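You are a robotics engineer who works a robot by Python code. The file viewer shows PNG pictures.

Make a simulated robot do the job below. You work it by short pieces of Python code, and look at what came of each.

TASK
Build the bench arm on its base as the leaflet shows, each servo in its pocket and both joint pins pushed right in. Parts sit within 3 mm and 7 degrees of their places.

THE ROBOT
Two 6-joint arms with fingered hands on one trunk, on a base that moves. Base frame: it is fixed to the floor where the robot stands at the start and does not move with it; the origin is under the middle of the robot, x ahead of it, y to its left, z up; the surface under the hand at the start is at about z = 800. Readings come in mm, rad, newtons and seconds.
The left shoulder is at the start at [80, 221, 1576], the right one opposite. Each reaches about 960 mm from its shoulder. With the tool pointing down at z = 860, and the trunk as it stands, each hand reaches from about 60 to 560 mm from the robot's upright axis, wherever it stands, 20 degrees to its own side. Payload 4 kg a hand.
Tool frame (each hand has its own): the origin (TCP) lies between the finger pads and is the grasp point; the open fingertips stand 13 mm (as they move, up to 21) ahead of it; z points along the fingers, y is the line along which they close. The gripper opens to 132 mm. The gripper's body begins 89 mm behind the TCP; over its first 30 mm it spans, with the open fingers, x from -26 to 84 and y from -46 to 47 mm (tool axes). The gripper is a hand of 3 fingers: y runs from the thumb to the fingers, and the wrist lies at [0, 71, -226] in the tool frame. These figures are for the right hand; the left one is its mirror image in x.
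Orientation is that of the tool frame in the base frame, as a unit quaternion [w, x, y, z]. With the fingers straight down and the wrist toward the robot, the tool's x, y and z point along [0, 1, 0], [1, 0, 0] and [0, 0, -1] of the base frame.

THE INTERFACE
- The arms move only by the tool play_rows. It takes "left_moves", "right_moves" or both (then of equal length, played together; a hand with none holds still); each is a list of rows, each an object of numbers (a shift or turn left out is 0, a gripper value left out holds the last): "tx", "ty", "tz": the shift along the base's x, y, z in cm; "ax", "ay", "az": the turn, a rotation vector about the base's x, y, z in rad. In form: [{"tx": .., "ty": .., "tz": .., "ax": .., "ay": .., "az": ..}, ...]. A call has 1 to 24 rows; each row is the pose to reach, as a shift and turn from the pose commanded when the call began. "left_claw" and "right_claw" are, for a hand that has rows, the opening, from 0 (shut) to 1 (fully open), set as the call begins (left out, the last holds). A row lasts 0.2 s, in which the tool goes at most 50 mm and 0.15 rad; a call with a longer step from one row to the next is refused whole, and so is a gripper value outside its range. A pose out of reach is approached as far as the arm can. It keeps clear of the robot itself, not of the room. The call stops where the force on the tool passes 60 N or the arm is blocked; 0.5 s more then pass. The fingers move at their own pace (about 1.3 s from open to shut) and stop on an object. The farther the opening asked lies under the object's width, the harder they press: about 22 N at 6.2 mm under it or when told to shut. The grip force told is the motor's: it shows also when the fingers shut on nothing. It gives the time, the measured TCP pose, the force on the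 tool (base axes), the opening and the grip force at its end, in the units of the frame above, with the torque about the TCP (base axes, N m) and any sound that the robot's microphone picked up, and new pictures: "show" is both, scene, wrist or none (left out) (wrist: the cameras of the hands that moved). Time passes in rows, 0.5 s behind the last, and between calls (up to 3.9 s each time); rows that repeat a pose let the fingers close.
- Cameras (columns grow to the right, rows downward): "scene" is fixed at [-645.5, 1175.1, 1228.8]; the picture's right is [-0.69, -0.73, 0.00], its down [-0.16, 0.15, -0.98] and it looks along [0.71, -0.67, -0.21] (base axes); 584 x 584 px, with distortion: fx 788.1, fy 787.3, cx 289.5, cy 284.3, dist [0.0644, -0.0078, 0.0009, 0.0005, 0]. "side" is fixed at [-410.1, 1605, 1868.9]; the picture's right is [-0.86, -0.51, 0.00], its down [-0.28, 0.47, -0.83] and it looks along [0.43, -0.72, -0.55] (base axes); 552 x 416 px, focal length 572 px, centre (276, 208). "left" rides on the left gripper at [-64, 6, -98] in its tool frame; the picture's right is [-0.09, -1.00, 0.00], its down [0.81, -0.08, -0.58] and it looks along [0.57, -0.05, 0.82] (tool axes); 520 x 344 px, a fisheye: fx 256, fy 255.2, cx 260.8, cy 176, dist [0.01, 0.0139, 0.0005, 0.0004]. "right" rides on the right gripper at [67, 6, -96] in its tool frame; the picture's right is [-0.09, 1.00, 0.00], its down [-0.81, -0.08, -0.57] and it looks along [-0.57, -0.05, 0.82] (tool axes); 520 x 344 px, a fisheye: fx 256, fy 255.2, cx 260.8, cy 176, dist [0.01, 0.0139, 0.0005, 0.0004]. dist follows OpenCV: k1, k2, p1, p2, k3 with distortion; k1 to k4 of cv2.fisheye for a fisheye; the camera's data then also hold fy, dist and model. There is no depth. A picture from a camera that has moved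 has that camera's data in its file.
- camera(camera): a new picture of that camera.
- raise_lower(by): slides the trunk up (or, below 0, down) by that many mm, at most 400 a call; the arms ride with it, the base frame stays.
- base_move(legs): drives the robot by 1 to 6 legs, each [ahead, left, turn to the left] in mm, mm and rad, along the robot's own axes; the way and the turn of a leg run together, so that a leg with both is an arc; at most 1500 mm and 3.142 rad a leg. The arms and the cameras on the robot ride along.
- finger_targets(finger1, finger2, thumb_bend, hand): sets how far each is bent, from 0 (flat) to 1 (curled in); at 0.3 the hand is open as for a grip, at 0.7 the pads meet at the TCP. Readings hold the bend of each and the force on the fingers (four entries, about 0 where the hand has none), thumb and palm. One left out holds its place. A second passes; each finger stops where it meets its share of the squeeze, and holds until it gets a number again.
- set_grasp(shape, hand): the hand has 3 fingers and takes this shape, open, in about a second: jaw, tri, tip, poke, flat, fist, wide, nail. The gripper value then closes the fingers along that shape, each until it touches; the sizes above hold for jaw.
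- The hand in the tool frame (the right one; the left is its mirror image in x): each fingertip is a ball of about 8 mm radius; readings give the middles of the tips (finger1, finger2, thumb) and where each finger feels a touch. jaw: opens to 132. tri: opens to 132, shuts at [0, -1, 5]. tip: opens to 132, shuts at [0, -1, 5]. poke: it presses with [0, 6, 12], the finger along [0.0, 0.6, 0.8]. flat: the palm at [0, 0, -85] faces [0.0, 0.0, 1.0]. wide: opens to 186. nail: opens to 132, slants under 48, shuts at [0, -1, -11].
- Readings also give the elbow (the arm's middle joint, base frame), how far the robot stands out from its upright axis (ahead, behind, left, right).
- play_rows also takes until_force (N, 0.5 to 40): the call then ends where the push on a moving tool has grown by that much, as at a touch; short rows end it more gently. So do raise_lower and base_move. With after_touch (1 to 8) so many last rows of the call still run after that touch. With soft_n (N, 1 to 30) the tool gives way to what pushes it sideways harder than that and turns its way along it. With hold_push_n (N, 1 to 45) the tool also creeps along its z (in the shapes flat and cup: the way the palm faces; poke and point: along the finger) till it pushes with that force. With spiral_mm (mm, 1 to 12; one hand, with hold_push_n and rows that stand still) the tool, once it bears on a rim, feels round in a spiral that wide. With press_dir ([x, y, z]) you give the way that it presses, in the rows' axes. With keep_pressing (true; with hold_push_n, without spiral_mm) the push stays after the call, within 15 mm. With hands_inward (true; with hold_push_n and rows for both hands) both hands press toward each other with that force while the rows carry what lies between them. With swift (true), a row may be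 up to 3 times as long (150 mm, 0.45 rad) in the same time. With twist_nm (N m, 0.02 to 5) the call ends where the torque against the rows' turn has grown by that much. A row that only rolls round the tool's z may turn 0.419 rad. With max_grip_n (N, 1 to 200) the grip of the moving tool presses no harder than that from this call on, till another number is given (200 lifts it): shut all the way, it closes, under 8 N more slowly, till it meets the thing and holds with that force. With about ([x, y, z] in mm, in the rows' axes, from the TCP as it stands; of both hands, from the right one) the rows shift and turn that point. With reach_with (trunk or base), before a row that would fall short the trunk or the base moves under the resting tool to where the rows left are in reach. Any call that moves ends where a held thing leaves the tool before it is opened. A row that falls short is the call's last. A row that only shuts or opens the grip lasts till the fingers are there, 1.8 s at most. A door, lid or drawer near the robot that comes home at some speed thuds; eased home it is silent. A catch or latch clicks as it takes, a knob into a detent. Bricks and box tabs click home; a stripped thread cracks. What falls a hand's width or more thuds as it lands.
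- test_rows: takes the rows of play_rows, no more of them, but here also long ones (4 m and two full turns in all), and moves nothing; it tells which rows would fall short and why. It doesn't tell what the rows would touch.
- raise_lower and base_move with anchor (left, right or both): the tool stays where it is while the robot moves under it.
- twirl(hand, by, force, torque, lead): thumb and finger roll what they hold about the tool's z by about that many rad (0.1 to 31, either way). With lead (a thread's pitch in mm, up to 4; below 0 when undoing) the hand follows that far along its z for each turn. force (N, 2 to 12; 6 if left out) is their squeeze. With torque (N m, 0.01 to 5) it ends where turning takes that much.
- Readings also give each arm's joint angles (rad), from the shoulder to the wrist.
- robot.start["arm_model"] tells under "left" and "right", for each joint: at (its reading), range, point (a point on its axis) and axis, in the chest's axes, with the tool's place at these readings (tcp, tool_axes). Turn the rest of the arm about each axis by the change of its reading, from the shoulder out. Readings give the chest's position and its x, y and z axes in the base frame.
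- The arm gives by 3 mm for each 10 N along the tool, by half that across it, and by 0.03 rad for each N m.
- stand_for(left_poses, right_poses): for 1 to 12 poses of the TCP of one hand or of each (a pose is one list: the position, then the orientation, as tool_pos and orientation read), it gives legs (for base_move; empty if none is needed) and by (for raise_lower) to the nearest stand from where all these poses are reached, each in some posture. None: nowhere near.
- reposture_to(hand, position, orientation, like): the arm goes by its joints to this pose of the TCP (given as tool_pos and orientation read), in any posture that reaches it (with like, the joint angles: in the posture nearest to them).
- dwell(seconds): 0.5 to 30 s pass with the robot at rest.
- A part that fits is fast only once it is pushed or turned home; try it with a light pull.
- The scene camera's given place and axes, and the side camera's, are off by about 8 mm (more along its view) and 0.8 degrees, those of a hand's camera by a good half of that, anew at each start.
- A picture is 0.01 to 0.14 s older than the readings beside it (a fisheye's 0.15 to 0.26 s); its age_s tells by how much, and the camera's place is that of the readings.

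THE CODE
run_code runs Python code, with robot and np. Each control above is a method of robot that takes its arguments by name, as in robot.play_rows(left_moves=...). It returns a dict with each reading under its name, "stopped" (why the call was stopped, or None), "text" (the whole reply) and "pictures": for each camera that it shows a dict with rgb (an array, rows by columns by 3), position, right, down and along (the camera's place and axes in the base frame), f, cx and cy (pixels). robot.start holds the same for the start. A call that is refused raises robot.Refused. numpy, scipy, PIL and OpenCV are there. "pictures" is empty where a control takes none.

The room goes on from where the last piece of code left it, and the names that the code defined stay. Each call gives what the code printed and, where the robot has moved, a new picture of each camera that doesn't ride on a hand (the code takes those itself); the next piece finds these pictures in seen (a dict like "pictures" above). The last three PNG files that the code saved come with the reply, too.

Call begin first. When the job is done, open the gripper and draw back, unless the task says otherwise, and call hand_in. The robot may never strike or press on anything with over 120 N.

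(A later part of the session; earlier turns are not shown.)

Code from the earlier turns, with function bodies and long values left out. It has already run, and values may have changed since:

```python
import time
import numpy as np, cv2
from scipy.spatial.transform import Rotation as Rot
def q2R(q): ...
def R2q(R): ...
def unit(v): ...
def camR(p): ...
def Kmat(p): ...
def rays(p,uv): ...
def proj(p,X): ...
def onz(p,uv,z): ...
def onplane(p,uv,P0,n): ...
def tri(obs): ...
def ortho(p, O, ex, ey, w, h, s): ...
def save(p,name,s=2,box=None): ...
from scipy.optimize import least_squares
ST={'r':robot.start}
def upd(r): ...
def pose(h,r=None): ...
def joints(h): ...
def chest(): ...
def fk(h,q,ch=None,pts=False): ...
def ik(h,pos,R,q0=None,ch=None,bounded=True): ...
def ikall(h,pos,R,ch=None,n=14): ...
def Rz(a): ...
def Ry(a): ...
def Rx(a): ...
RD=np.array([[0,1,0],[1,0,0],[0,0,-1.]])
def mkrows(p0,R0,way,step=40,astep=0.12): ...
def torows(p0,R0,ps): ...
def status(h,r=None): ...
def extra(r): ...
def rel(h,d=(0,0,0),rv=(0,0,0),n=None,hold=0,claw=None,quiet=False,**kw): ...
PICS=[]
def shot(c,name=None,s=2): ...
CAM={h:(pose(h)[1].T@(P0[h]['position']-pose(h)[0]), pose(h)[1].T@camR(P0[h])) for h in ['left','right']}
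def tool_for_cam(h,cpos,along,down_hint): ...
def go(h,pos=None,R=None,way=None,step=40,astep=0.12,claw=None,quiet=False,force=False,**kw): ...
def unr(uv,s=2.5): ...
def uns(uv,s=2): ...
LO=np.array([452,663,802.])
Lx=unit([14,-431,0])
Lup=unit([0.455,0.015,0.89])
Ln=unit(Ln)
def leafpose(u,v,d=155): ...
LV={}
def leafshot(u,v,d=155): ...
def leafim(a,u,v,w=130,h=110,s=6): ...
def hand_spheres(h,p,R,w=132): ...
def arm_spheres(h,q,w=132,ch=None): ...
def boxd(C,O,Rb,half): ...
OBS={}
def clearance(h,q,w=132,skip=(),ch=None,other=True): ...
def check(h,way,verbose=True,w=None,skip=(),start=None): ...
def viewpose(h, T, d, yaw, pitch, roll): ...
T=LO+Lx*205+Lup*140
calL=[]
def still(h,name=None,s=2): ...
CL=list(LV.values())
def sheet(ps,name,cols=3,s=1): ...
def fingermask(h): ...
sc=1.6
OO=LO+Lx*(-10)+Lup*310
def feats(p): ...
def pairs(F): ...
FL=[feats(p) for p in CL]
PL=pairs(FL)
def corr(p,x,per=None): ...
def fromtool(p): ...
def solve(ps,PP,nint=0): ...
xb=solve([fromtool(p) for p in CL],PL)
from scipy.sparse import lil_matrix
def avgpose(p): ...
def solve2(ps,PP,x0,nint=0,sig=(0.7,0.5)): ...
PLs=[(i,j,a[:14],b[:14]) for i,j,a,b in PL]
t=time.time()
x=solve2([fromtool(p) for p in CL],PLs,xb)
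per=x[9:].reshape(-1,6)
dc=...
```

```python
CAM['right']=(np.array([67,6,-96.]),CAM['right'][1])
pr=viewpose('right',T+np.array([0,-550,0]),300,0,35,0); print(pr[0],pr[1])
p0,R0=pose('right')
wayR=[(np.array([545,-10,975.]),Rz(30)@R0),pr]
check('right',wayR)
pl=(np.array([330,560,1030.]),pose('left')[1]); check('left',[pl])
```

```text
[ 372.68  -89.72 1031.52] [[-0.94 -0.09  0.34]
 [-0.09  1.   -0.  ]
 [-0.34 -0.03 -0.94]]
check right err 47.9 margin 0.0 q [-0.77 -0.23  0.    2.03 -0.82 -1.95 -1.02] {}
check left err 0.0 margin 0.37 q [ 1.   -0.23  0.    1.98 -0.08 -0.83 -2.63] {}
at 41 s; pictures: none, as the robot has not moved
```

```python
src4=r'''
def jplan(h,pos,R,qt=None,w=None,skip=(),verbose=True):
    q0=joints(h); p0,R0=pose(h); w=ST['r'][h+'_gripper_width'] if w is None else w
    if qt is None:
        sol=ikall(h,np.array(pos,float),R)
        if not sol: print('no ik'); return None
        sol.sort(key=lambda s:np.abs(s[0]-q0).sum()+(3 if s[1]<0.08 else 0)); qt=sol[0][0]
    n=int(max(2,np.ceil(np.abs(qt-q0).max()/0.07))); pa,Ra=fk(h,q0); way=[]; cl={}
    for i in range(1,n+1):
        t=i/n; q=q0+(qt-q0)*t; p,Rr=fk(h,q); way.append((p+(p0-pa)*(1-t),Rr))
        for k,v in clearance(h,q,w,skip).items(): cl[k]=min(cl.get(k,1e9),v)
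    ST['cl']=cl; ST['qt']=qt
    if verbose: print('jplan',h,'q',q0,'->',qt,'minz',round(min(a[0][2] for a in way)),{k:round(v) for k,v in cl.items() if v<60})
    return way
'''
open('lib4.py','w').write(src4); exec(src4)
print(ikall('right',*pr))
wayR=jplan('right',*pr)
print(np.array([a[0] for a in wayR]))
```

```text
[(array([-0.77, -0.23,  0.  ,  2.03, -0.82, -1.95, -1.02]), 0.058351111578679005), (array([-0.77, -0.23,  0.  ,  2.03,  2.32,  1.95,  2.12]), 0.05831406677531037)]
jplan right q [-0.4   0.72  0.    0.65  0.28 -2.01  0.44] -> [-0.77 -0.23  0.    2.03 -0.82 -1.95 -1.02] minz 951 {'parts': 59}
[[ 562.65   15.14  978.91]
 [ 557.82   16.3   971.82]
 [ 552.24   17.04  965.8 ]
 [ 545.9    17.3   960.84]
 [ 538.86   17.02  956.93]
 [ 531.14   16.15  954.04]
 [ 522.79   14.64  952.18]
 [ 513.85   12.44  951.32]
 [ 504.39    9.51  951.47]
 [ 494.46    5.81  952.61]
 [ 484.13    1.32  954.74]
 [ 473.46   -4.    957.86]
 [ 462.52  -10.16  961.97]
 [ 451.38  -17.17  967.09]
 [ 440.09  -25.04  973.21]
 [ 428.73  -33.76  980.34]
 [ 417.35  -43.33  988.49]
 [ 406.01  -53.74  997.68]
 [ 394.76  -64.95 1007.91]
 [ 383.63  -76.96 1019.19]
 [ 372.68  -89.72 1031.52]]
at 41 s; pictures: none, as the robot has not moved
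```

```python
pr=(np.array([360,-60,1020.]),Rz(-70)@RD)
wayR=jplan('right',*pr)
if min(ST['cl'].values())>20: go('right',way=wayR,force=True)
go('left',*pl)
still('right','a')
```

```text
jplan right q [-0.4   0.72  0.    0.65  0.28 -2.01  0.44] -> [-0.3  -0.16  0.    1.97  0.72 -1.79  1.7 ] minz 961 {}
right p [ 359.9  -58.7 1020.2] z [ 0. -0. -1.] y [ 0.34 -0.94  0.  ] F [0.5, -0.4, -0.4] T [-0.01, 0.01, 0.04] w 131.9 gf 0.1 q [-0.305, -0.166, 0.0, 1.981, 0.714, -1.785, 1.693] stop None
  >> right joints allow a turn about the tool's z of: [1.222, -0.349]
left p [ 330.7  561.  1027.7] z [ 0.35  0.1  -0.93] y [-0.18 -0.97 -0.17] F [0.3, -0.1, 0.1] T [0.01, 0.05, 0.04] w 132.0 gf 0.1 q [1.004, -0.23, 0.0, 1.988, -0.07, -0.838, -2.644] stop None
  >> left joints allow a turn about the tool's z of: [0.175, -1.745]
at 48 s; pictures: scene, side, a.png
```

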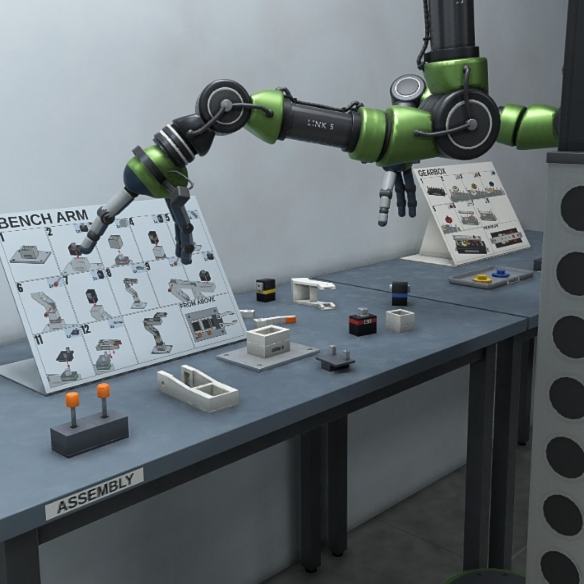

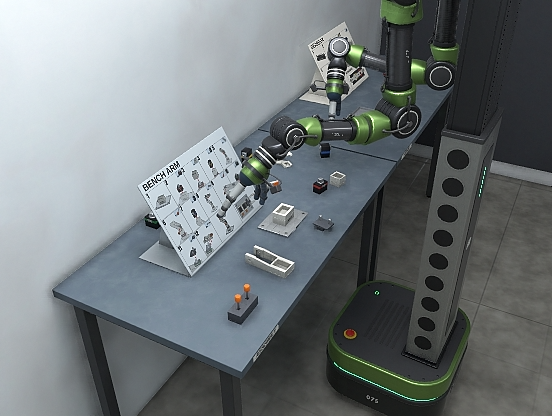

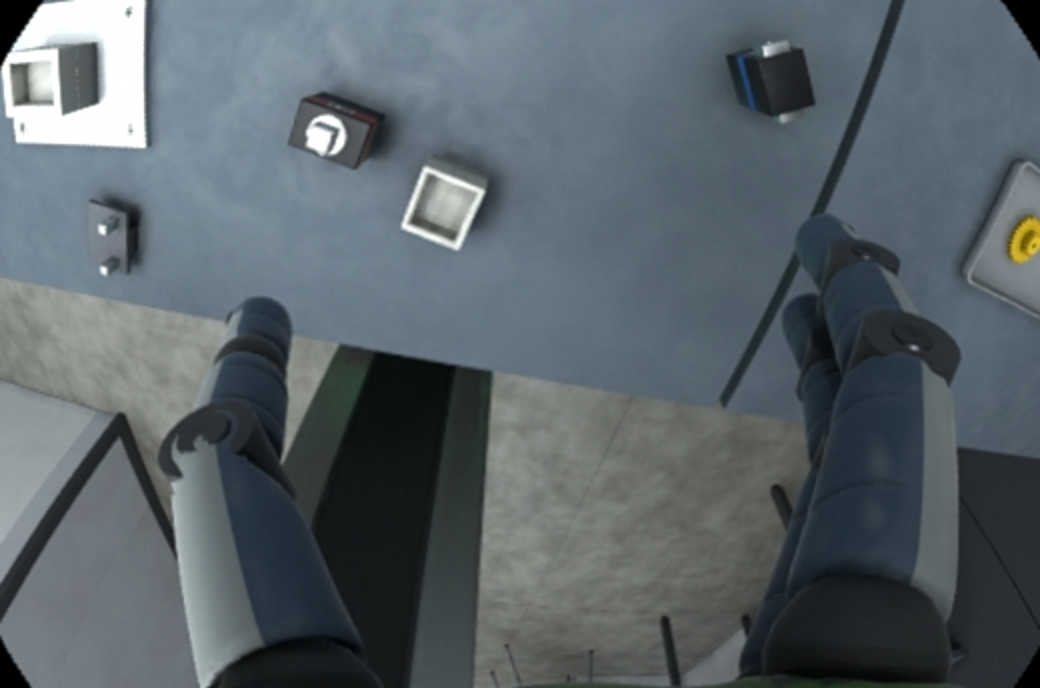

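```python
r=upd(robot.base_move(legs=[[0,300,0]])); print(r['robot x, y, heading'],r['stopped']); status('left'); status('right')
T2=LO+Lx*290+Lup*140
good=[]
for yaw in (-10,10,30,45):
  for pitch in (15,35,55):
    for roll in (-150,-110,-70,-30,0,30,180):
        pr=viewpose('right',T2,235,yaw,pitch,roll); sol=[s for s in ikall('right',*pr,n=3) if s[1]>0.1]
        for q,m in sol:
            if q[5]<0 and min(clearance('right',q).values())>15: good.append(((yaw,pitch,roll),pr,q)); print(yaw,pitch,roll,q,round(m,2))
```

```text
[0.1, 304.0, 0.001] None
left p [ 330.8  859.1 1029.8] z [ 0.34  0.1  -0.93] y [-0.19 -0.97 -0.17] F [-0.1, 0.2, -1.0] T [0.01, 0.0, 0.03] w 132.0 gf 0.0 q [1.0, -0.232, 0.0, 1.99, -0.075, -0.838, -2.639] stop None
right p [ 359.7  238.7 1018.4] z [ 0. -0. -1.] y [ 0.34 -0.94  0.  ] F [-0.2, 0.6, -0.5] T [0.03, -0.01, 0.01] w 131.9 gf 0.1 q [-0.304, -0.166, 0.0, 1.983, 0.714, -1.787, 1.693] stop None
-10 15 30 [-1.06  0.05  0.    1.46 -0.6  -1.7   0.1 ] 0.3
-10 35 -70 [-1.16  0.72  0.    0.21 -1.33 -1.88 -1.06] 0.13
-10 55 -70 [-1.04  0.53  0.    0.82 -1.23 -1.79 -1.66] 0.22
10 15 -70 [-1.26  0.44  0.    0.34 -1.66 -1.89 -0.77] 0.12
10 15 -30 [-1.18  0.13  0.    1.15 -1.3  -1.8  -0.7 ] 0.21
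10 15 0 [-1.07 -0.02  0.    1.47 -0.97 -1.68 -0.5 ] 0.33
10 15 30 [-0.92 -0.16  0.    1.67 -0.63 -1.43 -0.3 ] 0.58
10 35 -110 [-1.22  0.09  0.    0.98 -1.95 -1.36 -1.7 ] 0.65
10 35 -70 [-1.18  0.19  0.    1.1  -1.56 -1.63 -1.46] 0.38
10 35 -30 [-1.05  0.18  0.    1.35 -1.14 -1.79 -1.19] 0.22
10 35 0 [-0.92  0.12  0.    1.55 -0.79 -1.84 -0.94] 0.17
10 35 30 [-0.76  0.02  0.    1.71 -0.41 -1.78 -0.67] 0.23
10 55 -110 [-1.11  0.04  0.    1.38 -1.51 -1.07 -2.22] 0.76
10 55 -70 [-1.05  0.24  0.    1.27 -1.3  -1.52 -1.91] 0.49
10 55 -30 [-0.91  0.35  0.    1.27 -0.98 -1.84 -1.57] 0.17
10 55 180 [-0.77 -0.29  0.    1.67  0.77 -0.2   0.93] 0.87
30 15 -30 [-1.07 -0.14  0.    1.45 -1.42 -1.38 -0.82] 0.63
30 15 0 [-0.89 -0.21  0.    1.67 -0.99 -1.24 -0.79] 0.77
30 15 30 [-0.65 -0.26  0.    1.76 -0.49 -1.08 -0.85] 0.81
30 35 -70 [-1.1  -0.1   0.    1.43 -1.67 -1.21 -1.49] 0.77
30 35 -30 [-0.97 -0.04  0.    1.61 -1.16 -1.42 -1.4 ] 0.59
30 35 0 [-0.81 -0.02  0.    1.71 -0.78 -1.53 -1.28] 0.47
30 35 30 [-0.62 -0.03  0.    1.76 -0.38 -1.59 -1.12] 0.41
30 35 180 [-0.36 -0.26  0.    1.31  1.91 -0.94 -0.68] 0.89
30 55 -150 [-0.67 -0.31  0.    1.66  1.79 -0.23  0.16] 0.84
30 55 -110 [-0.96 -0.19  0.    1.61 -1.57 -0.58 -2.25] 0.76
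30 55 -70 [-1.    0.01  0.    1.55 -1.27 -1.15 -2.08] 0.86
30 55 -30 [-0.88  0.18  0.    1.51 -0.98 -1.56 -1.83] 0.44
30 55 0 [-0.75  0.26  0.    1.49 -0.71 -1.8  -1.59] 0.21
30 55 180 [-0.39 -0.28  0.    1.67  1.3  -0.86  0.2 ] 0.87
45 15 -30 [-0.86 -0.28  0.    1.57 -1.54 -0.92 -0.84] 0.87
45 15 0 [-0.66 -0.28  0.    1.73 -0.88 -0.83 -1.12] 0.84
45 35 -150 [-0.29 -0.22  0.    1.22  2.14 -1.1  -0.47] 0.72
45 35 -70 [-0.92 -0.25  0.    1.57 -1.83 -0.79 -1.38] 0.9
45 35 -30 [-0.84 -0.16  0.    1.73 -1.1  -1.06 -1.58] 0.84
45 35 0 [-0.69 -0.08  0.    1.78 -0.69 -1.28 -1.57] 0.73
45 35 180 [-0.08 -0.13  0.    1.19  1.6  -1.4  -0.57] 0.61
45 55 -150 [-0.37 -0.28  0.    1.64  1.55 -0.78  0.28] 0.87
45 55 -110 [-0.74 -0.28  0.    1.7  -1.91 -0.11 -1.97] 0.87
45 55 -70 [-0.89 -0.12  0.    1.69 -1.18 -0.8  -2.24] 0.76
45 55 -30 [-0.83  0.08  0.    1.63 -0.91 -1.32 -2.04] 0.68
45 55 0 [-0.71  0.2   0.    1.57 -0.69 -1.62 -1.83] 0.39
45 55 180 [-0.17 -0.17  0.    1.57  1.27 -1.31  0.07] 0.69
at 50 s; pictures: scene, side
```

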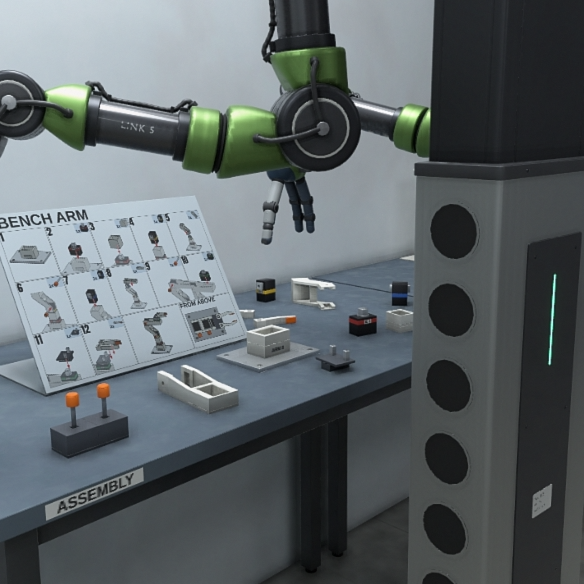

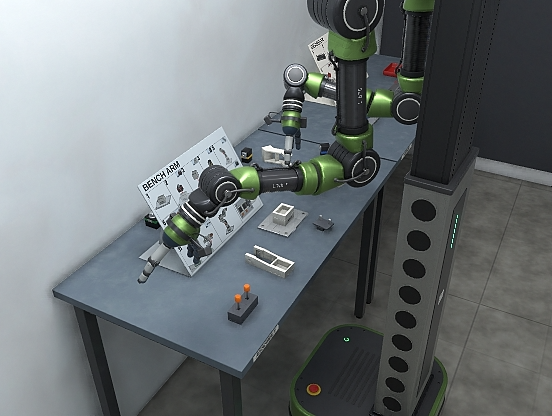

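```python
G={g[0]:g for g in good}
CR=[]
for k in [(45,55,180),(30,55,180),(30,35,180),(45,55,-150),(30,35,30),(10,15,30),(-10,15,30),(10,35,-30),(10,35,-110),(10,55,-70),(30,55,-30),(45,35,-30),(30,15,0)]:
    _,pr,q=G[k]; way=jplan('right',*pr,qt=q)
    if min(ST['cl'].values())<12: print('skip',k); continue
    go('right',way=way,force=True,quiet=True); CR.append(still('right'))
sheet(CR,'a',4,0.75)
```

```text
jplan right q [-0.3  -0.17  0.    1.98  0.71 -1.79  1.69] -> [-0.17 -0.17  0.    1.57  1.27 -1.31  0.07] minz 1000 {'leaf': 28}
jplan right q [-0.17 -0.18  0.    1.6   1.27 -1.32  0.08] -> [-0.39 -0.28  0.    1.67  1.3  -0.86  0.2 ] minz 1021 {'leaf': 35}
jplan right q [-0.38 -0.29  0.    1.67  1.31 -0.87  0.18] -> [-0.36 -0.26  0.    1.31  1.91 -0.94 -0.68] minz 993 {'leaf': 52}
jplan right q [-0.34 -0.27  0.    1.32  1.9  -0.95 -0.67] -> [-0.37 -0.28  0.    1.64  1.55 -0.78  0.28] minz 995 {'leaf': 43}
jplan right q [-0.37 -0.29  0.    1.65  1.56 -0.77  0.27] -> [-0.62 -0.03  0.    1.76 -0.38 -1.59 -1.12] minz 988 {'leaf': 48}
jplan right q [-0.62 -0.04  0.    1.78 -0.38 -1.61 -1.13] -> [-0.92 -0.16  0.    1.67 -0.63 -1.43 -0.3 ] minz 955 {'parts': 50}
jplan right q [-0.93 -0.17  0.    1.69 -0.64 -1.43 -0.29] -> [-1.06  0.05  0.    1.46 -0.6  -1.7   0.1 ] minz 953 {'parts': 47}
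jplan right q [-1.06  0.04  0.    1.47 -0.6  -1.71  0.1 ] -> [-1.05  0.18  0.    1.35 -1.14 -1.79 -1.19] minz 956 {'parts': 54}
jplan right q [-1.06  0.16  0.    1.37 -1.14 -1.8  -1.19] -> [-1.22  0.09  0.    0.98 -1.95 -1.36 -1.7 ] minz 987 {'parts': 55}
jplan right q [-1.23  0.08  0.    1.   -1.94 -1.36 -1.71] -> [-1.05  0.24  0.    1.27 -1.3  -1.52 -1.91] minz 996 {'leaf': 53}
jplan right q [-1.06  0.23  0.    1.29 -1.3  -1.52 -1.91] -> [-0.88  0.18  0.    1.51 -0.98 -1.56 -1.83] minz 1018 {'leaf': 40}
jplan right q [-0.89  0.17  0.    1.52 -0.98 -1.57 -1.84] -> [-0.84 -0.16  0.    1.73 -1.1  -1.06 -1.58] minz 992 {'leaf': 32}
jplan right q [-0.85 -0.18  0.    1.74 -1.11 -1.06 -1.56] -> [-0.89 -0.21  0.    1.67 -0.99 -1.24 -0.79] minz 955 {'leaf': 46}
at 102 s; pictures: scene, side, a.png
```

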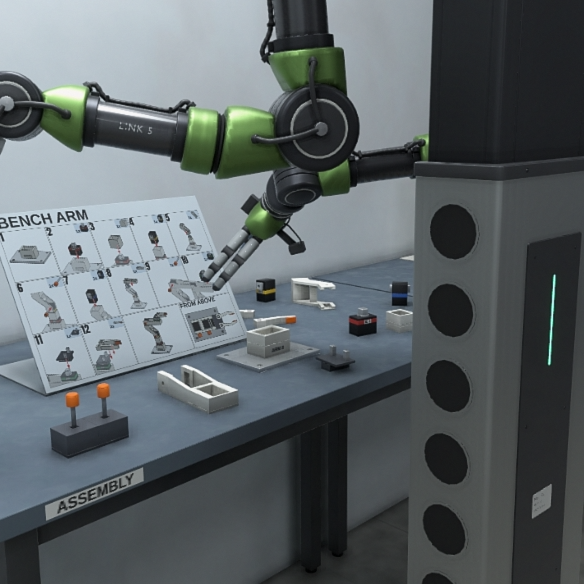

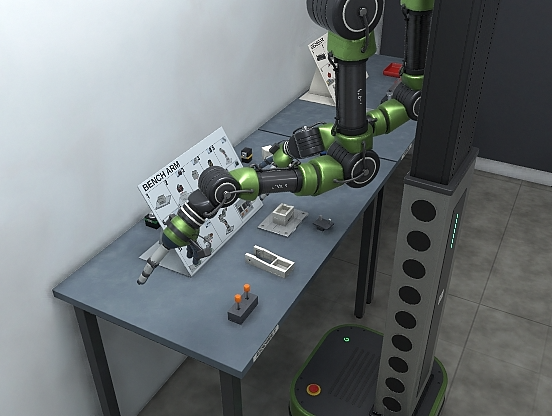

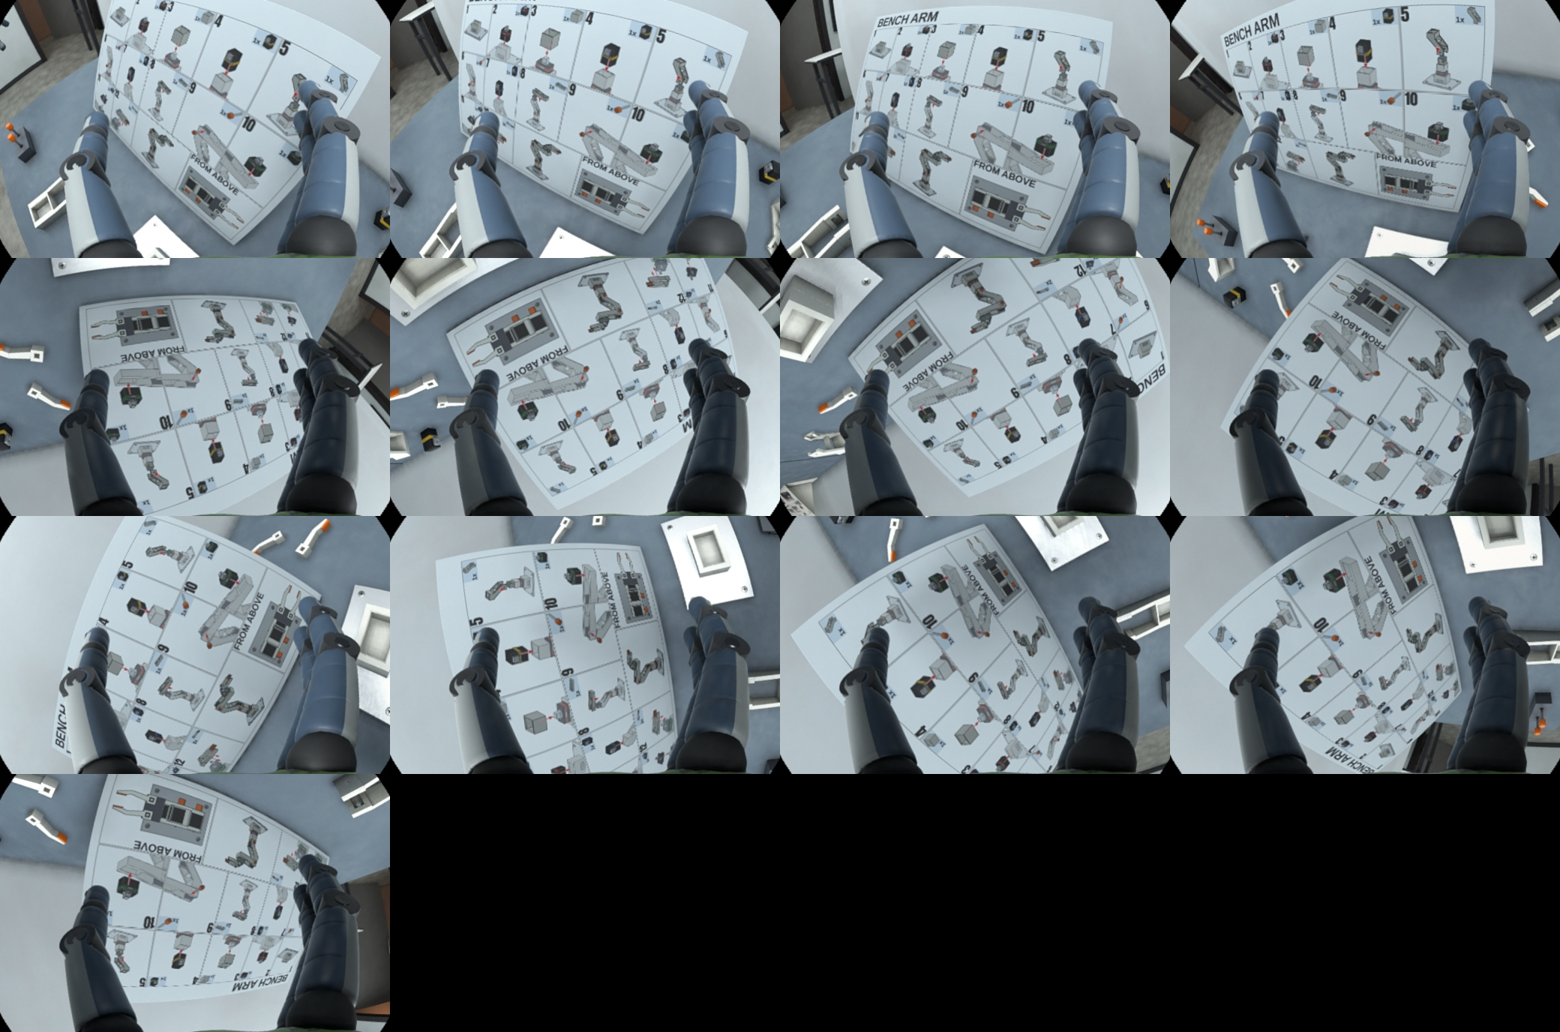

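```python
# refine the leaflet plane first
Pc=LO+Lx*205+Lup*150+Ln*x[0]; Ln=unit(Ln+Lx*x[1]/200+Lup*x[2]/200); Lx=unit(Lx-Ln*(Lx@Ln)); Lup=np.cross(Ln,Lx); LO=Pc-Lx*205-Lup*150; OO=LO+Lx*(-10)+Lup*310
print(LO,Lx,Lup,Ln)
OBS['leaf']=(LO+Lx*205+Lup*150-Ln*5,np.array([Lx,Lup,Ln]).T,(215,152,5))
for h,ps in (('left',CL),('right',CR)):
    cs=np.array([p['tool'][1].T@(p['position']-p['tool'][0]) for p in ps]); Rs=Rot.from_matrix(np.array([p['tool'][1].T@camR(p) for p in ps])).mean().as_matrix()
    CAM[h]=(cs.mean(0),Rs); print(h,cs.mean(0),Rs)
ALL=CL+CR
FA=[feats(p) for p in ALL]; PA=[(i,j,a[:16],b[:16]) for i,j,a,b in pairs(FA)]; print(len(PA))
AV=[avgpose(p) for p in ALL]
I=np.concatenate([[i]*len(a) for i,j,a,b in PA]); Jx=np.concatenate([[j]*len(a) for i,j,a,b in PA])
Da=np.concatenate([rays(AV[i],a)@camR(AV[i]) for i,j,a,b in PA]); Db=np.concatenate([rays(AV[j],b)@camR(AV[j]) for i,j,a,b in PA])
C0=np.array([p['position'] for p in AV]); R0s=np.array([camR(p) for p in AV]); isR=np.array([p['cam']=='right' for p in ALL]); N=len(ALL)
def solveall(sigoff):
    k=18
    def f(x):
        m=np.where(isR[:,None],x[9:15],x[3:9]); per=x[k:].reshape(N,6)
        C=C0+np.einsum('nij,nj->ni',R0s,m[:,:3])+per[:,:3]+isR[:,None]*x[15:18]
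        R=Rot.from_rotvec(per[:,3:]/200).as_matrix()@R0s@Rot.from_rotvec(m[:,3:]/200).as_matrix()
        P=LO+Lx*205+Lup*150+Ln*x[0]; n=unit(Ln+Lx*x[1]/200+Lup*x[2]/200)
        def hit(i,D):
            d=np.einsum('nij,nj->ni',R[i],D); return C[i]+d*(((P-C[i])@n)/(d@n))[:,None]
        r=(hit(I,Da)-hit(Jx,Db))@np.array([Lx,Lup]).T
        return np.r_[r.ravel()/1.0,(per/np.repeat([0.38,0.18],3)).ravel(),x[15:18]/sigoff]
    x=np.zeros(k+6*N); M=2*len(I)
    for it in range(7):
        r=f(x); J=np.array([(f(x+1e-3*e)-r)/1e-3 for e in np.eye(len(x))]).T
        w=1/np.sqrt(1+(r/0.5)**2); w[M:]=1
        x=x-np.linalg.solve(J.T@(J*w[:,None]),J.T@(r*w))
    print(x[:k],'rms',np.sqrt(np.mean(f(x)[:M]**2)),'\nsd',np.sqrt(np.diag(np.linalg.inv(J.T@J)))[:k],'\nper',x[k:].reshape(N,6).std(0)); return x
x1=solveall(10); x2=solveall(0.05)
```

```text
[444.86 662.79 805.99] [ 0.04 -1.   -0.01] [0.5  0.02 0.87] [-0.87 -0.04  0.5 ]
left [-64.03   5.01 -98.21] [[-0.09  0.81  0.57]
 [-1.   -0.08 -0.05]
 [ 0.   -0.58  0.82]]
right [ 66.68   6.29 -95.13] [[-0.09 -0.81 -0.57]
 [ 1.   -0.08 -0.05]
 [ 0.   -0.57  0.82]]
465
[-0.17 -0.23 -0.06  1.09 -4.29 -2.49 -0.01  1.91 -0.4  -3.45  9.85 -2.47  0.32 -0.07 -0.82 -0.46  0.72  0.03] rms 0.2558352223675961 
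sd [0.47 0.08 0.1  0.39 0.36 0.51 0.11 0.09 0.14 0.13 0.14 0.44 0.08 0.08 0.14 0.5  0.42 0.48] 
per [0.42 0.31 0.3  0.11 0.11 0.11]
[-0.45 -0.22 -0.07  0.45 -4.15 -2.27 -0.01  1.92 -0.41 -3.44  9.87 -2.59  0.32 -0.06 -0.84 -0.01  0.01 -0.  ] rms 0.2560655829254959 
sd [0.29 0.08 0.1  0.19 0.2  0.36 0.11 0.09 0.14 0.13 0.14 0.38 0.08 0.08 0.14 0.05 0.05 0.05] 
per [0.43 0.31 0.31 0.11 0.11 0.12]
at 102 s; pictures: none, as the robot has not moved
```

```python
CAL={'left':x2[3:9].copy(),'right':x2[9:15].copy()}
NOM={h:CAM[h] for h in CAM}
TRUE={h:(NOM[h][0]+NOM[h][1]@CAL[h][:3], NOM[h][1]@Rot.from_rotvec(CAL[h][3:]/200).as_matrix()) for h in NOM}
print(TRUE)
import pickle; pickle.dump((NOM,TRUE),open('cal.pkl','wb'))
def fixpic(p):
    h=p['cam']; tp,tR=p['tool']; R2=camR(p)@NOM[h][1].T; 
    R=Rot.from_matrix(np.array([tR,R2])).mean().as_matrix()
    c=(tp+tR@NOM[h][0]+np.array(p['position']))/2; t=c-R@NOM[h][0]
    t=(t+tp+ (np.array(p['position'])-R2@NOM[h][0]))/3 if False else t
    q=dict(p); q['tool']=(t,R); q['position']=t+R@TRUE[h][0]; q['right'],q['down'],q['along']=(R@TRUE[h][1]).T; return q
def shot(c,name=None,s=2):
    r=robot.camera(camera=c); p=r['pictures'][c]; p['cam']=c
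    if c in('left','right'): p['tool']=pose(c); p=fixpic(p)
    PICS.append(p); p['id']=len(PICS)-1
    if name: save(p,name,s)
    return p
def tool_for_cam(h,cpos,along,down_hint):
    z=unit(along); y=unit(np.array(down_hint,float)-np.dot(down_hint,z)*z); x=np.cross(y,z)
    Rc=np.array([x,y,z]).T; R=Rc@TRUE[h][1].T
    return np.array(cpos,float)-R@TRUE[h][0],R
def findview(h,T,d,yaw,pitch,rolls=range(-180,180,30),mincl=15,w=None,skip=()):
    best=None; q0=joints(h); w=ST['r'][h+'_gripper_width'] if w is None else w
    for roll in rolls:
        pr=viewpose(h,T,d,yaw,pitch,roll)
        for q,m in ikall(h,*pr,n=3):
            if m<0.1: continue
            c=min(clearance(h,q,w,skip).values())
            if c<mincl: continue
            cost=np.abs(q-q0).sum()
            if best is None or cost<best[0]: best=(cost,pr,q,roll)
    return best
def look(h,T,d,yaw,pitch,mincl=12,skip=(),**kw):
    b=findview(h,T,d,yaw,pitch,mincl=mincl+3,skip=skip,**kw)
    if b is None: print('no view',T,yaw,pitch); return None
    way=jplan(h,*b[1],qt=b[2],verbose=False,skip=skip)
    if min(ST['cl'].values())<mincl: print('path not clear',ST['cl']); return None
    go(h,way=way,force=True,quiet=True); return still(h)
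def topim(p,c,z,w=140,h=140,s=6,grid=10):
    # plan view: up = +x, left = +y
    im=ortho(p,(c[0]+h/2,c[1]+w/2,z),(0,-1,0),(-1,0,0),w,h,s).copy()
    if grid:
        for y in np.arange(np.ceil((c[1]-w/2)/grid)*grid,c[1]+w/2,grid):
            u=int(round((c[1]+w/2-y)*s)); cv2.line(im,(u,0),(u,8),(255,255,0),1)
            if y%20==0: cv2.putText(im,str(int(y)),(u-14,22),0,0.42,(255,255,0),1)
        for xx in np.arange(np.ceil((c[0]-h/2)/grid)*grid,c[0]+h/2,grid):
            v=int(round((c[0]+h/2-xx)*s)); cv2.line(im,(0,v),(8,v),(255,255,0),1)
            if xx%20==0: cv2.putText(im,str(int(xx)),(10,v+4),0,0.42,(255,255,0),1)
    return im
B=[]
for yaw,pitch in [(0,88),(20,55),(90,55)]:
    a=look('right',(345,290,835),200,yaw,pitch)
    if a: B.append(a)
sheet(B,'a',2,1.5)
```

```text
{'left': (array([-68.75,   5.  , -97.68]), array([[-0.1 ,  0.81,  0.57],
       [-0.99, -0.08, -0.06],
       [-0.01, -0.58,  0.82]])), 'right': (array([  60.45,    2.26, -102.92]), array([[-0.09, -0.82, -0.57],
       [ 1.  , -0.07, -0.05],
       [ 0.  , -0.57,  0.82]]))}
path not clear {'leaf': 75.61656738269784, 'table': 61.92078871340482, 'parts': -0.07921128659518217, 'wall': 341.94619389660977, 'other': 144.46691011140183}
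at 114 s; pictures: scene, side, a.png
```

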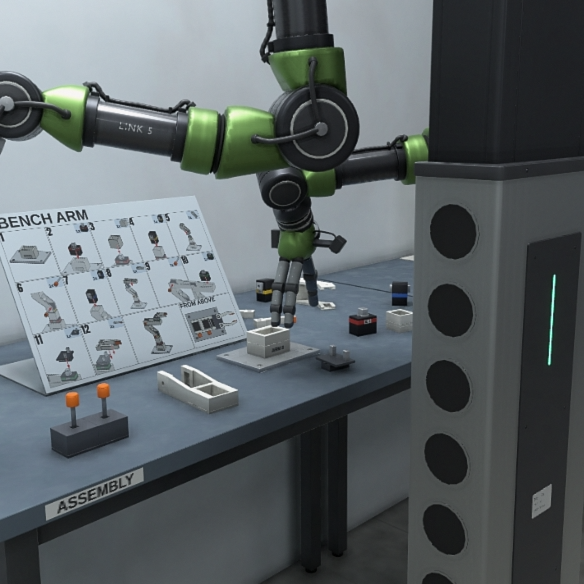

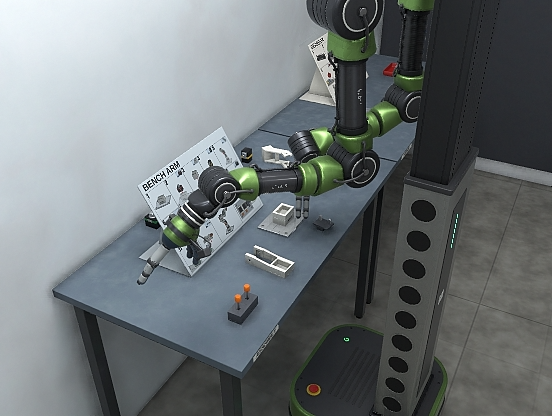

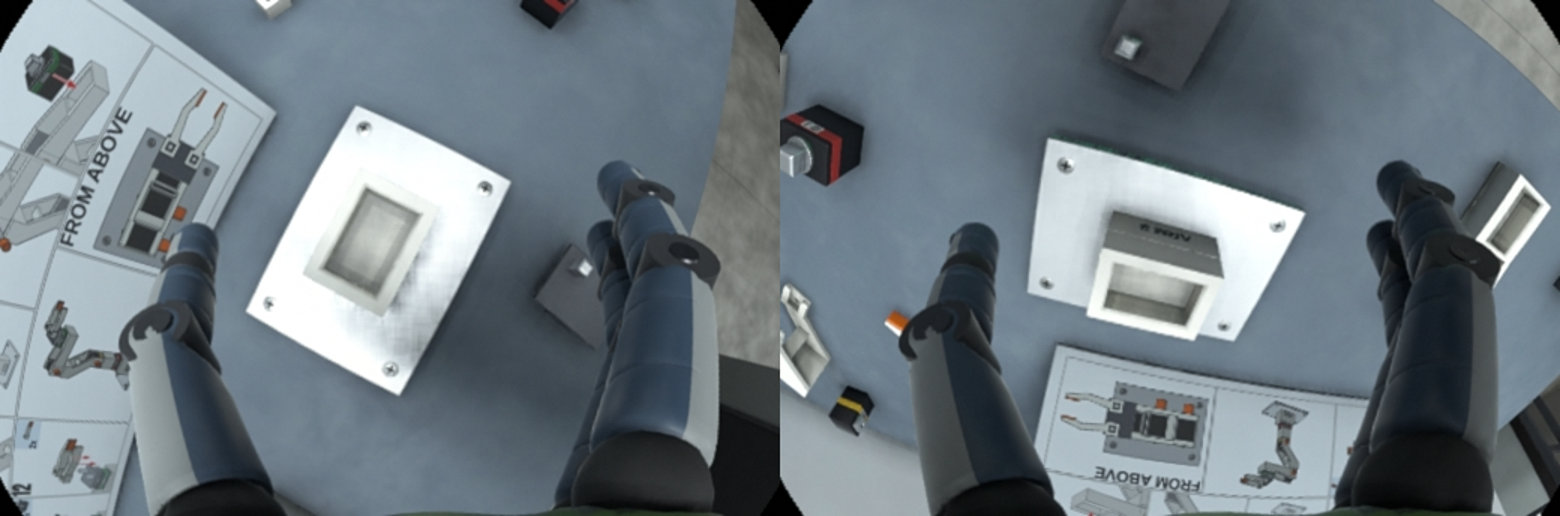

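```python
def zoom(p,c,hw=(70,55),s=7,gamma=1.0,lines=None,pts=None,tick=10):
    x0,y0=int(round(c[0]-hw[0])),int(round(c[1]-hw[1])); W,H=2*hw[0],2*hw[1]
    M=np.array([[1/s,0,x0],[0,1/s,y0]],float)
    im=cv2.warpAffine(p['rgb'],M,(W*s,H*s),flags=cv2.INTER_CUBIC|cv2.WARP_INVERSE_MAP)
    if gamma!=1: im=(255*(im/255.)**gamma).astype(np.uint8)
    im=np.ascontiguousarray(im)
    for u in range(int(np.ceil(x0/tick))*tick,x0+W,tick):
        cv2.line(im,((u-x0)*s,0),((u-x0)*s,8),(255,255,0),1); cv2.putText(im,str(u),((u-x0)*s-12,20),0,0.38,(255,255,0),1)
    for v in range(int(np.ceil(y0/tick))*tick,y0+H,tick):
        cv2.line(im,(0,(v-y0)*s),(8,(v-y0)*s),(255,255,0),1); cv2.putText(im,str(v),(10,(v-y0)*s+4),0,0.38,(255,255,0),1)
    if lines is not None:
        for a,b in lines:
            uv=(proj(p,np.linspace(a,b,8))-[x0,y0])*s
            cv2.polylines(im,[np.round(uv*16).astype(np.int32)],False,(255,0,255),1,cv2.LINE_AA,4)
    if pts is not None:
        for uv in (proj(p,pts)-[x0,y0])*s: cv2.drawMarker(im,(int(round(uv[0])),int(round(uv[1]))),(0,255,0),cv2.MARKER_CROSS,9,1)
    return im
for i,a in enumerate(B): print(a['position'],proj(a,(345,290,835)))
sc_=[tri([(B[0],uns(u,1.5)),(B[1],uns((v[0]-780,v[1]),1.5))]) for u,v in [((363,127),(1046,283)),((485,188),(1065,165)),((390,370),(1277,225)),((268,303),(1224,326))]]
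for s_ in sc_: print(s_)
cs_=[tri([(B[0],uns(u,1.5)),(B[1],uns((v[0]-780,v[1]),1.5))]) for u,v in [((362,168),(1087,315)),((438,206),(1100,247)),((382,317),(1223,278)),((305,274),(1195,339))]]
for s_ in cs_: print(s_)
```

```text
[ 338.6   289.97 1035.44] [[261.68 177.23]]
[236.91 252.13 999.37] [[260.14 176.06]]
(array([406.22, 224.1 , 806.53]), [0.5472426283732464, 0.5240363988065893])
(array([321.18, 220.6 , 807.56]), [0.3876883521917343, 0.44185730611361107])
(array([315.48, 345.32, 807.37]), [0.09780381661443538, 0.10197136021396874])
(array([401.73, 349.94, 805.28]), [0.3843040666838331, 0.3435362053971467])
(array([382.56, 255.53, 849.21]), [0.3784143783618142, 0.3524186372726024])
(array([340.31, 252.42, 845.17]), [0.030729256265747455, 0.03217787800840961])
(array([336.4 , 314.7 , 846.44]), [0.2873228876808657, 0.28487896531271756])
(array([380.02, 316.35, 848.53]), [1.248717339239204, 1.110386479480435])
at 114 s; pictures: none, as the robot has not moved
```

```python
go('right',pose('right')[0]+[0,0,50],quiet=True)
a=look('right',(360,285,835),210,90,60); B.append(a)
RS=[]
for yaw,pitch in [(90,55),(0,88),(0,55),(-70,55),(180,60)]:
    a=look('right',(350,5,820),200,yaw,pitch)
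    if a: RS.append(a)
    else:
        go('right',pose('right')[0]+[0,0,50],quiet=True); a=look('right',(350,5,820),200,yaw,pitch)
        if a: RS.append(a)
sheet([B[-1]]+RS,'a',3,1)
```

```text
path not clear {'leaf': 85.09056669163918, 'table': 31.00635999336191, 'parts': -29.9512407898942, 'wall': 253.13453485101917, 'other': 241.28910055733496}
path not clear {'leaf': 104.5914612700606, 'table': 31.203590926001198, 'parts': -20.859678213699908, 'wall': 250.49887085588637, 'other': 240.53343614873506}
no view (350, 5, 820) 0 55
no view (350, 5, 820) 0 55
no view (350, 5, 820) -70 55
no view (350, 5, 820) -70 55
no view (350, 5, 820) 180 60
no view (350, 5, 820) 180 60
at 126 s; pictures: scene, side, a.png
```

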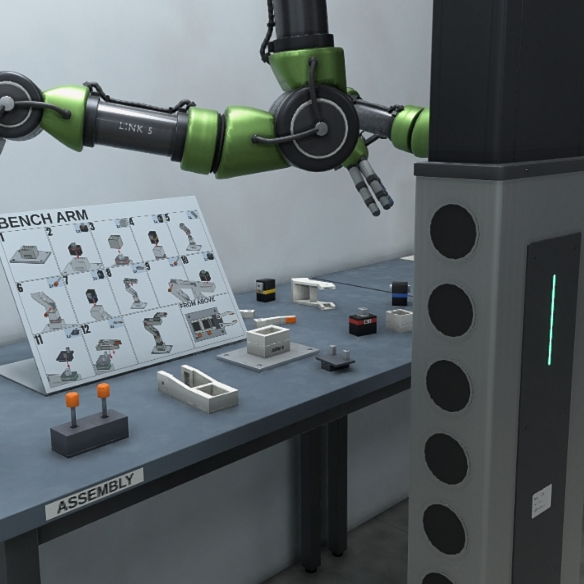

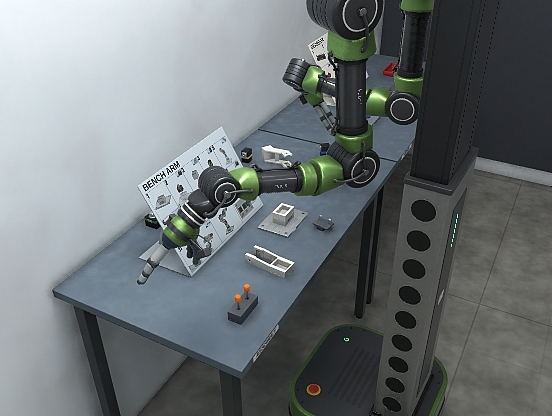

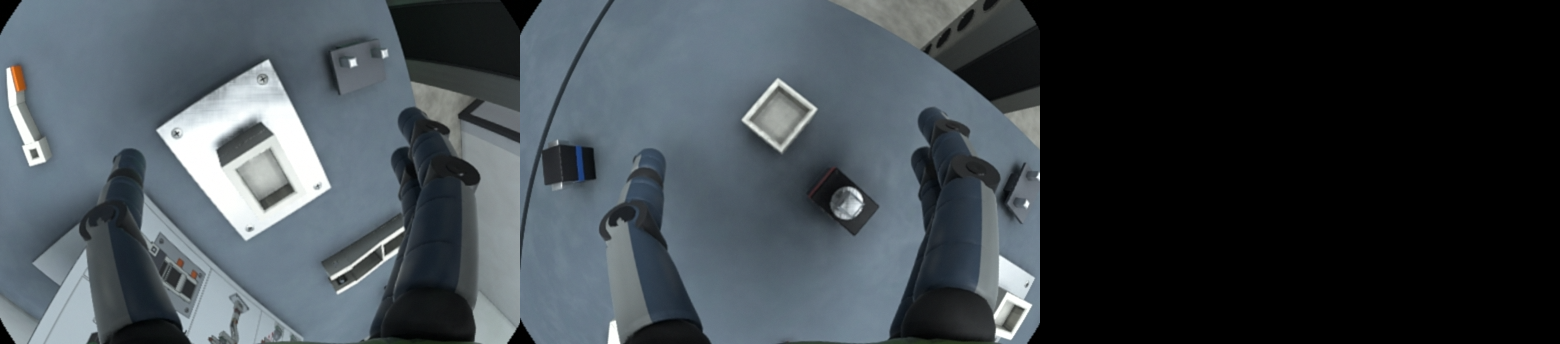

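```python
del OBS['parts']
E3=np.eye(3)
OBS.update(base=((360,285,823),Rz(2.4),(23,32,24)),bplate=((361,285,803),Rz(2.4),(52,72,4)),red=((350,25,822),E3,(22,26,23)),cup=((318,-52,817),E3,(24,24,18)),blue=((455,-200,823),E3,(26,26,25)),upper=((585,-60,825),E3,(70,45,27)),yellow=((690,-10,823),E3,(26,26,25)),jaws=((540,145,808),E3,(70,65,8)),gplate=((238,235,815),E3,(32,32,17)),fore=((291,482,815),E3,(70,50,16)),holder=((255,690,835),E3,(28,52,42)),green=((704,516,822),E3,(30,30,24)))
def lifted(h,pos,R,qt=None,mincl=12,skip=(),w=None):
    way=jplan(h,pos,R,qt=qt,verbose=False,skip=skip,w=w)
    if way is None: return None
    if min(ST['cl'].values())>=mincl: return way
    n=len(way)
    for lift in (30,60,100,140):
        w2=[(p+np.array([0,0,lift*np.sin(np.pi*(i+1)/n)**0.7 if i<n-1 else 0]),Rr) for i,(p,Rr) in enumerate(way)]
        e,m,q=check(h,w2,False,skip=skip,w=w)
        if e<3 and min(ST['cl'].values())>=mincl: return w2
    print('path not clear',{k:round(v) for k,v in ST['cl'].items() if v<30}); return None
def look(h,T,d,yaw,pitch,mincl=12,skip=(),**kw):
    b=findview(h,T,d,yaw,pitch,mincl=mincl+3,skip=skip,**kw)
    if b is None: print('no view',T,yaw,pitch); return None
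    way=lifted(h,*b[1],qt=b[2],mincl=mincl,skip=skip)
    if way is None: return None
    go(h,way=way,force=True,quiet=True); return still(h)
for yaw,pitch in [(10,55),(100,55),(-80,55),(180,60)]:
    a=look('right',(340,0,820),200,yaw,pitch)
    if a: RS.append(a)
sheet(RS,'a',3,1)
```

```text
at 145 s; pictures: scene, side, a.png
```

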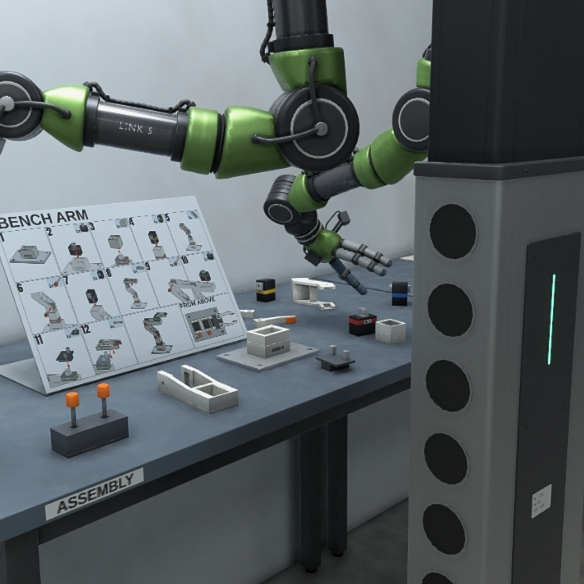

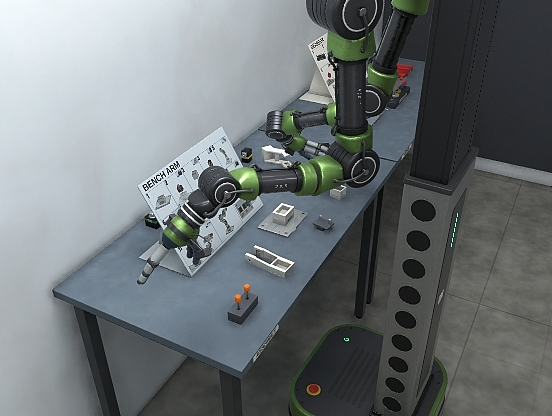

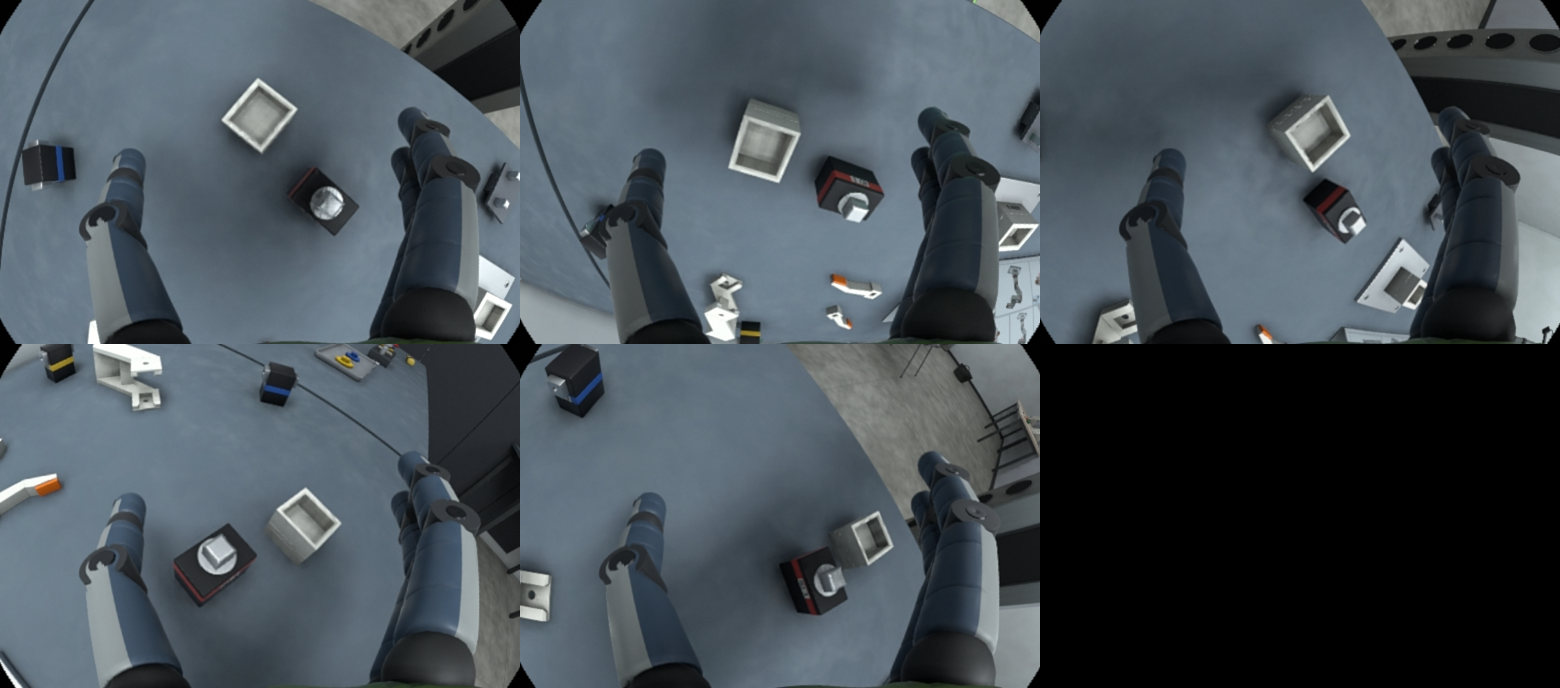

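```python
for a,uv in zip(RS,[(259,115),(245,149),(277,133),(310,173),(353,193)]): print(onz(a,uv,834)[0], 'tool',a['tool'][0],a['tool'][1][:,2],a['tool'][1][:,1])
print(ST['r']['text'])
for a in RS[-2:]:
    print([(q,round(m,2)) for q,m in ikall('right',*a['tool'])])
```

```text
[312.11 -19.11 834.  ] tool [338.16   2.22 899.56] [-0.47 -0.28 -0.84] [-0.56  0.83  0.04]
[310.22 -18.52 834.  ] tool [285.35  -8.33 881.52] [-0. -0. -1.] [-0.26  0.97 -0.  ]
[311.35 -20.49 834.  ] tool [338.66 -47.7  885.48] [-0.53  0.14 -0.83] [-0.67  0.54  0.52]
[310.07 -19.07 834.  ] tool [334.28  39.02 891.17] [ 0.43 -0.81 -0.39] [-0.74 -0.56  0.36]
[274.89  54.84 834.  ] tool [376.35  -7.29 895.38] [-0.66 -0.49 -0.56] [-0.75  0.44  0.5 ]
time: 144.6
left_tool_pos: [331.3, 860.3, 1029.2]
left_orientation: [-0.07, 0.978, -0.104, 0.169]
left_wrist_force: [0.5, -1.0, -0.3]
left_mean force: [-0.08, -0.24, 0.32]
left_wrist_torque: [-0.03, -0.01, 0.03]
left_gripper_width: 132.0
left_gripper_force: 0.1
left_shape: jaw
left_bend: [0.3, 0.3, 0.3]
left_finger forces: [0.1, 0.0, 0.0, 0.0, 0.0, 0.1]
left_fingertips: [[-11.8, 74.1, 5.7], [12.0, 74.1, 4.7], [0.4, -75.1, 3.7]]
left_joint angles: [1.002, -0.234, 0.0, 1.991, -0.075, -0.836, -2.639]
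left_elbow: [55.2, 479.7, 1200.9]
right_tool_pos: [375.8, -7.6, 895.1]
right_orientation: [-0.467, -0.531, 0.708, 0.001]
right_wrist_force: [-0.4, 0.3, 0.0]
right_mean force: [0.15, 0.13, -0.11]
right_wrist_torque: [0.0, 0.0, -0.02]
right_gripper_width: 131.9
right_gripper_force: 0.0
right_shape: jaw
right_bend: [0.3, 0.3, 0.3]
right_finger forces: [0.1, 0.0, 0.0, 0.0, 0.0, 0.1]
right_fingertips: [[11.9, 74.2, 5.0], [-12.5, 73.6, 5.5], [0.0, -75.0, 3.4]]
right_joint angles: [-0.14, 0.122, 0.0, 1.11, -0.716, -1.429, -2.815]
right_elbow: [163.6, 89.4, 1210.2]
trunk travel left (down, up): [-828.0, 12.0]
robot x, y, heading: [0.1, 304.3, 0.001]
stands out: [521.0, 290.0, 646.0, 358.0]
chest position: [2.1, 300.9, 1577.2]
chest axes: [[1.0, -0.0002, -0.0015], [0.0002, 1.0, -0.0004], [0.0015, 0.0004, 1.0]]
[(array([-0.78, -0.42,  0.  ,  1.43, -1.26, -0.91, -2.86]), 0.14), (array([-0.78, -0.42,  0.  ,  1.43,  1.88,  0.91,  0.28]), 0.73)]
[(array([-0.14,  0.14,  0.  ,  1.07, -0.72, -1.42, -2.8 ]), 0.2), (array([-0.14,  0.14,  0.  ,  1.07,  2.42,  1.42,  0.34]), 0.44)]
at 145 s; pictures: none, as the robot has not moved
```

```python
qa=np.array([-0.78,-0.42,0,1.43,-1.26,-0.91,-2.86]); qb=joints('right')
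for t in np.linspace(0,1,9):
    C,r=arm_spheres('right',qa+(qb-qa)*t); k=np.argmin(C[:,2]-r); print(round(t,2),C[k],k)
OBS['slab']=((470,250,820),Rz(2.5),(305,620,32))
OBS['red']=((350,45,822),E3,(25,28,23)); OBS['cup']=((275,55,817),E3,(26,26,18))
print(clearance('right',qb))
```

```text
0.0 [392.39  79.83 864.03] 10
0.12 [401.61  61.05 858.79] 10
0.25 [408.47  42.76 854.36] 10
0.38 [413.36  25.37 850.99] 10
0.5 [416.77   9.15 848.94] 10
0.62 [419.17  -5.78 848.47] 10
0.75 [421.06 -19.44 849.85] 10
0.88 [422.86 -32.01 853.33] 10
1.0 [424.9  -43.76 859.15] 10
{'leaf': 116.22646319276438, 'table': 50.150588003231974, 'wall': 254.26308236298138, 'base': 198.68387382900085, 'bplate': 186.16017946562147, 'red': 70.88620840575086, 'cup': 80.90230117579868, 'blue': 121.78475299564491, 'upper': 58.648150816145034, 'yellow': 199.7689729095385, 'jaws': 108.19460118147666, 'gplate': 191.18433563913416, 'fore': 340.04450150850744, 'holder': 516.3869186986423, 'green': 410.0504271507622, 'slab': -1.8494119967680263, 'other': 259.07817505504073}
at 145 s; pictures: none, as the robot has not moved
```

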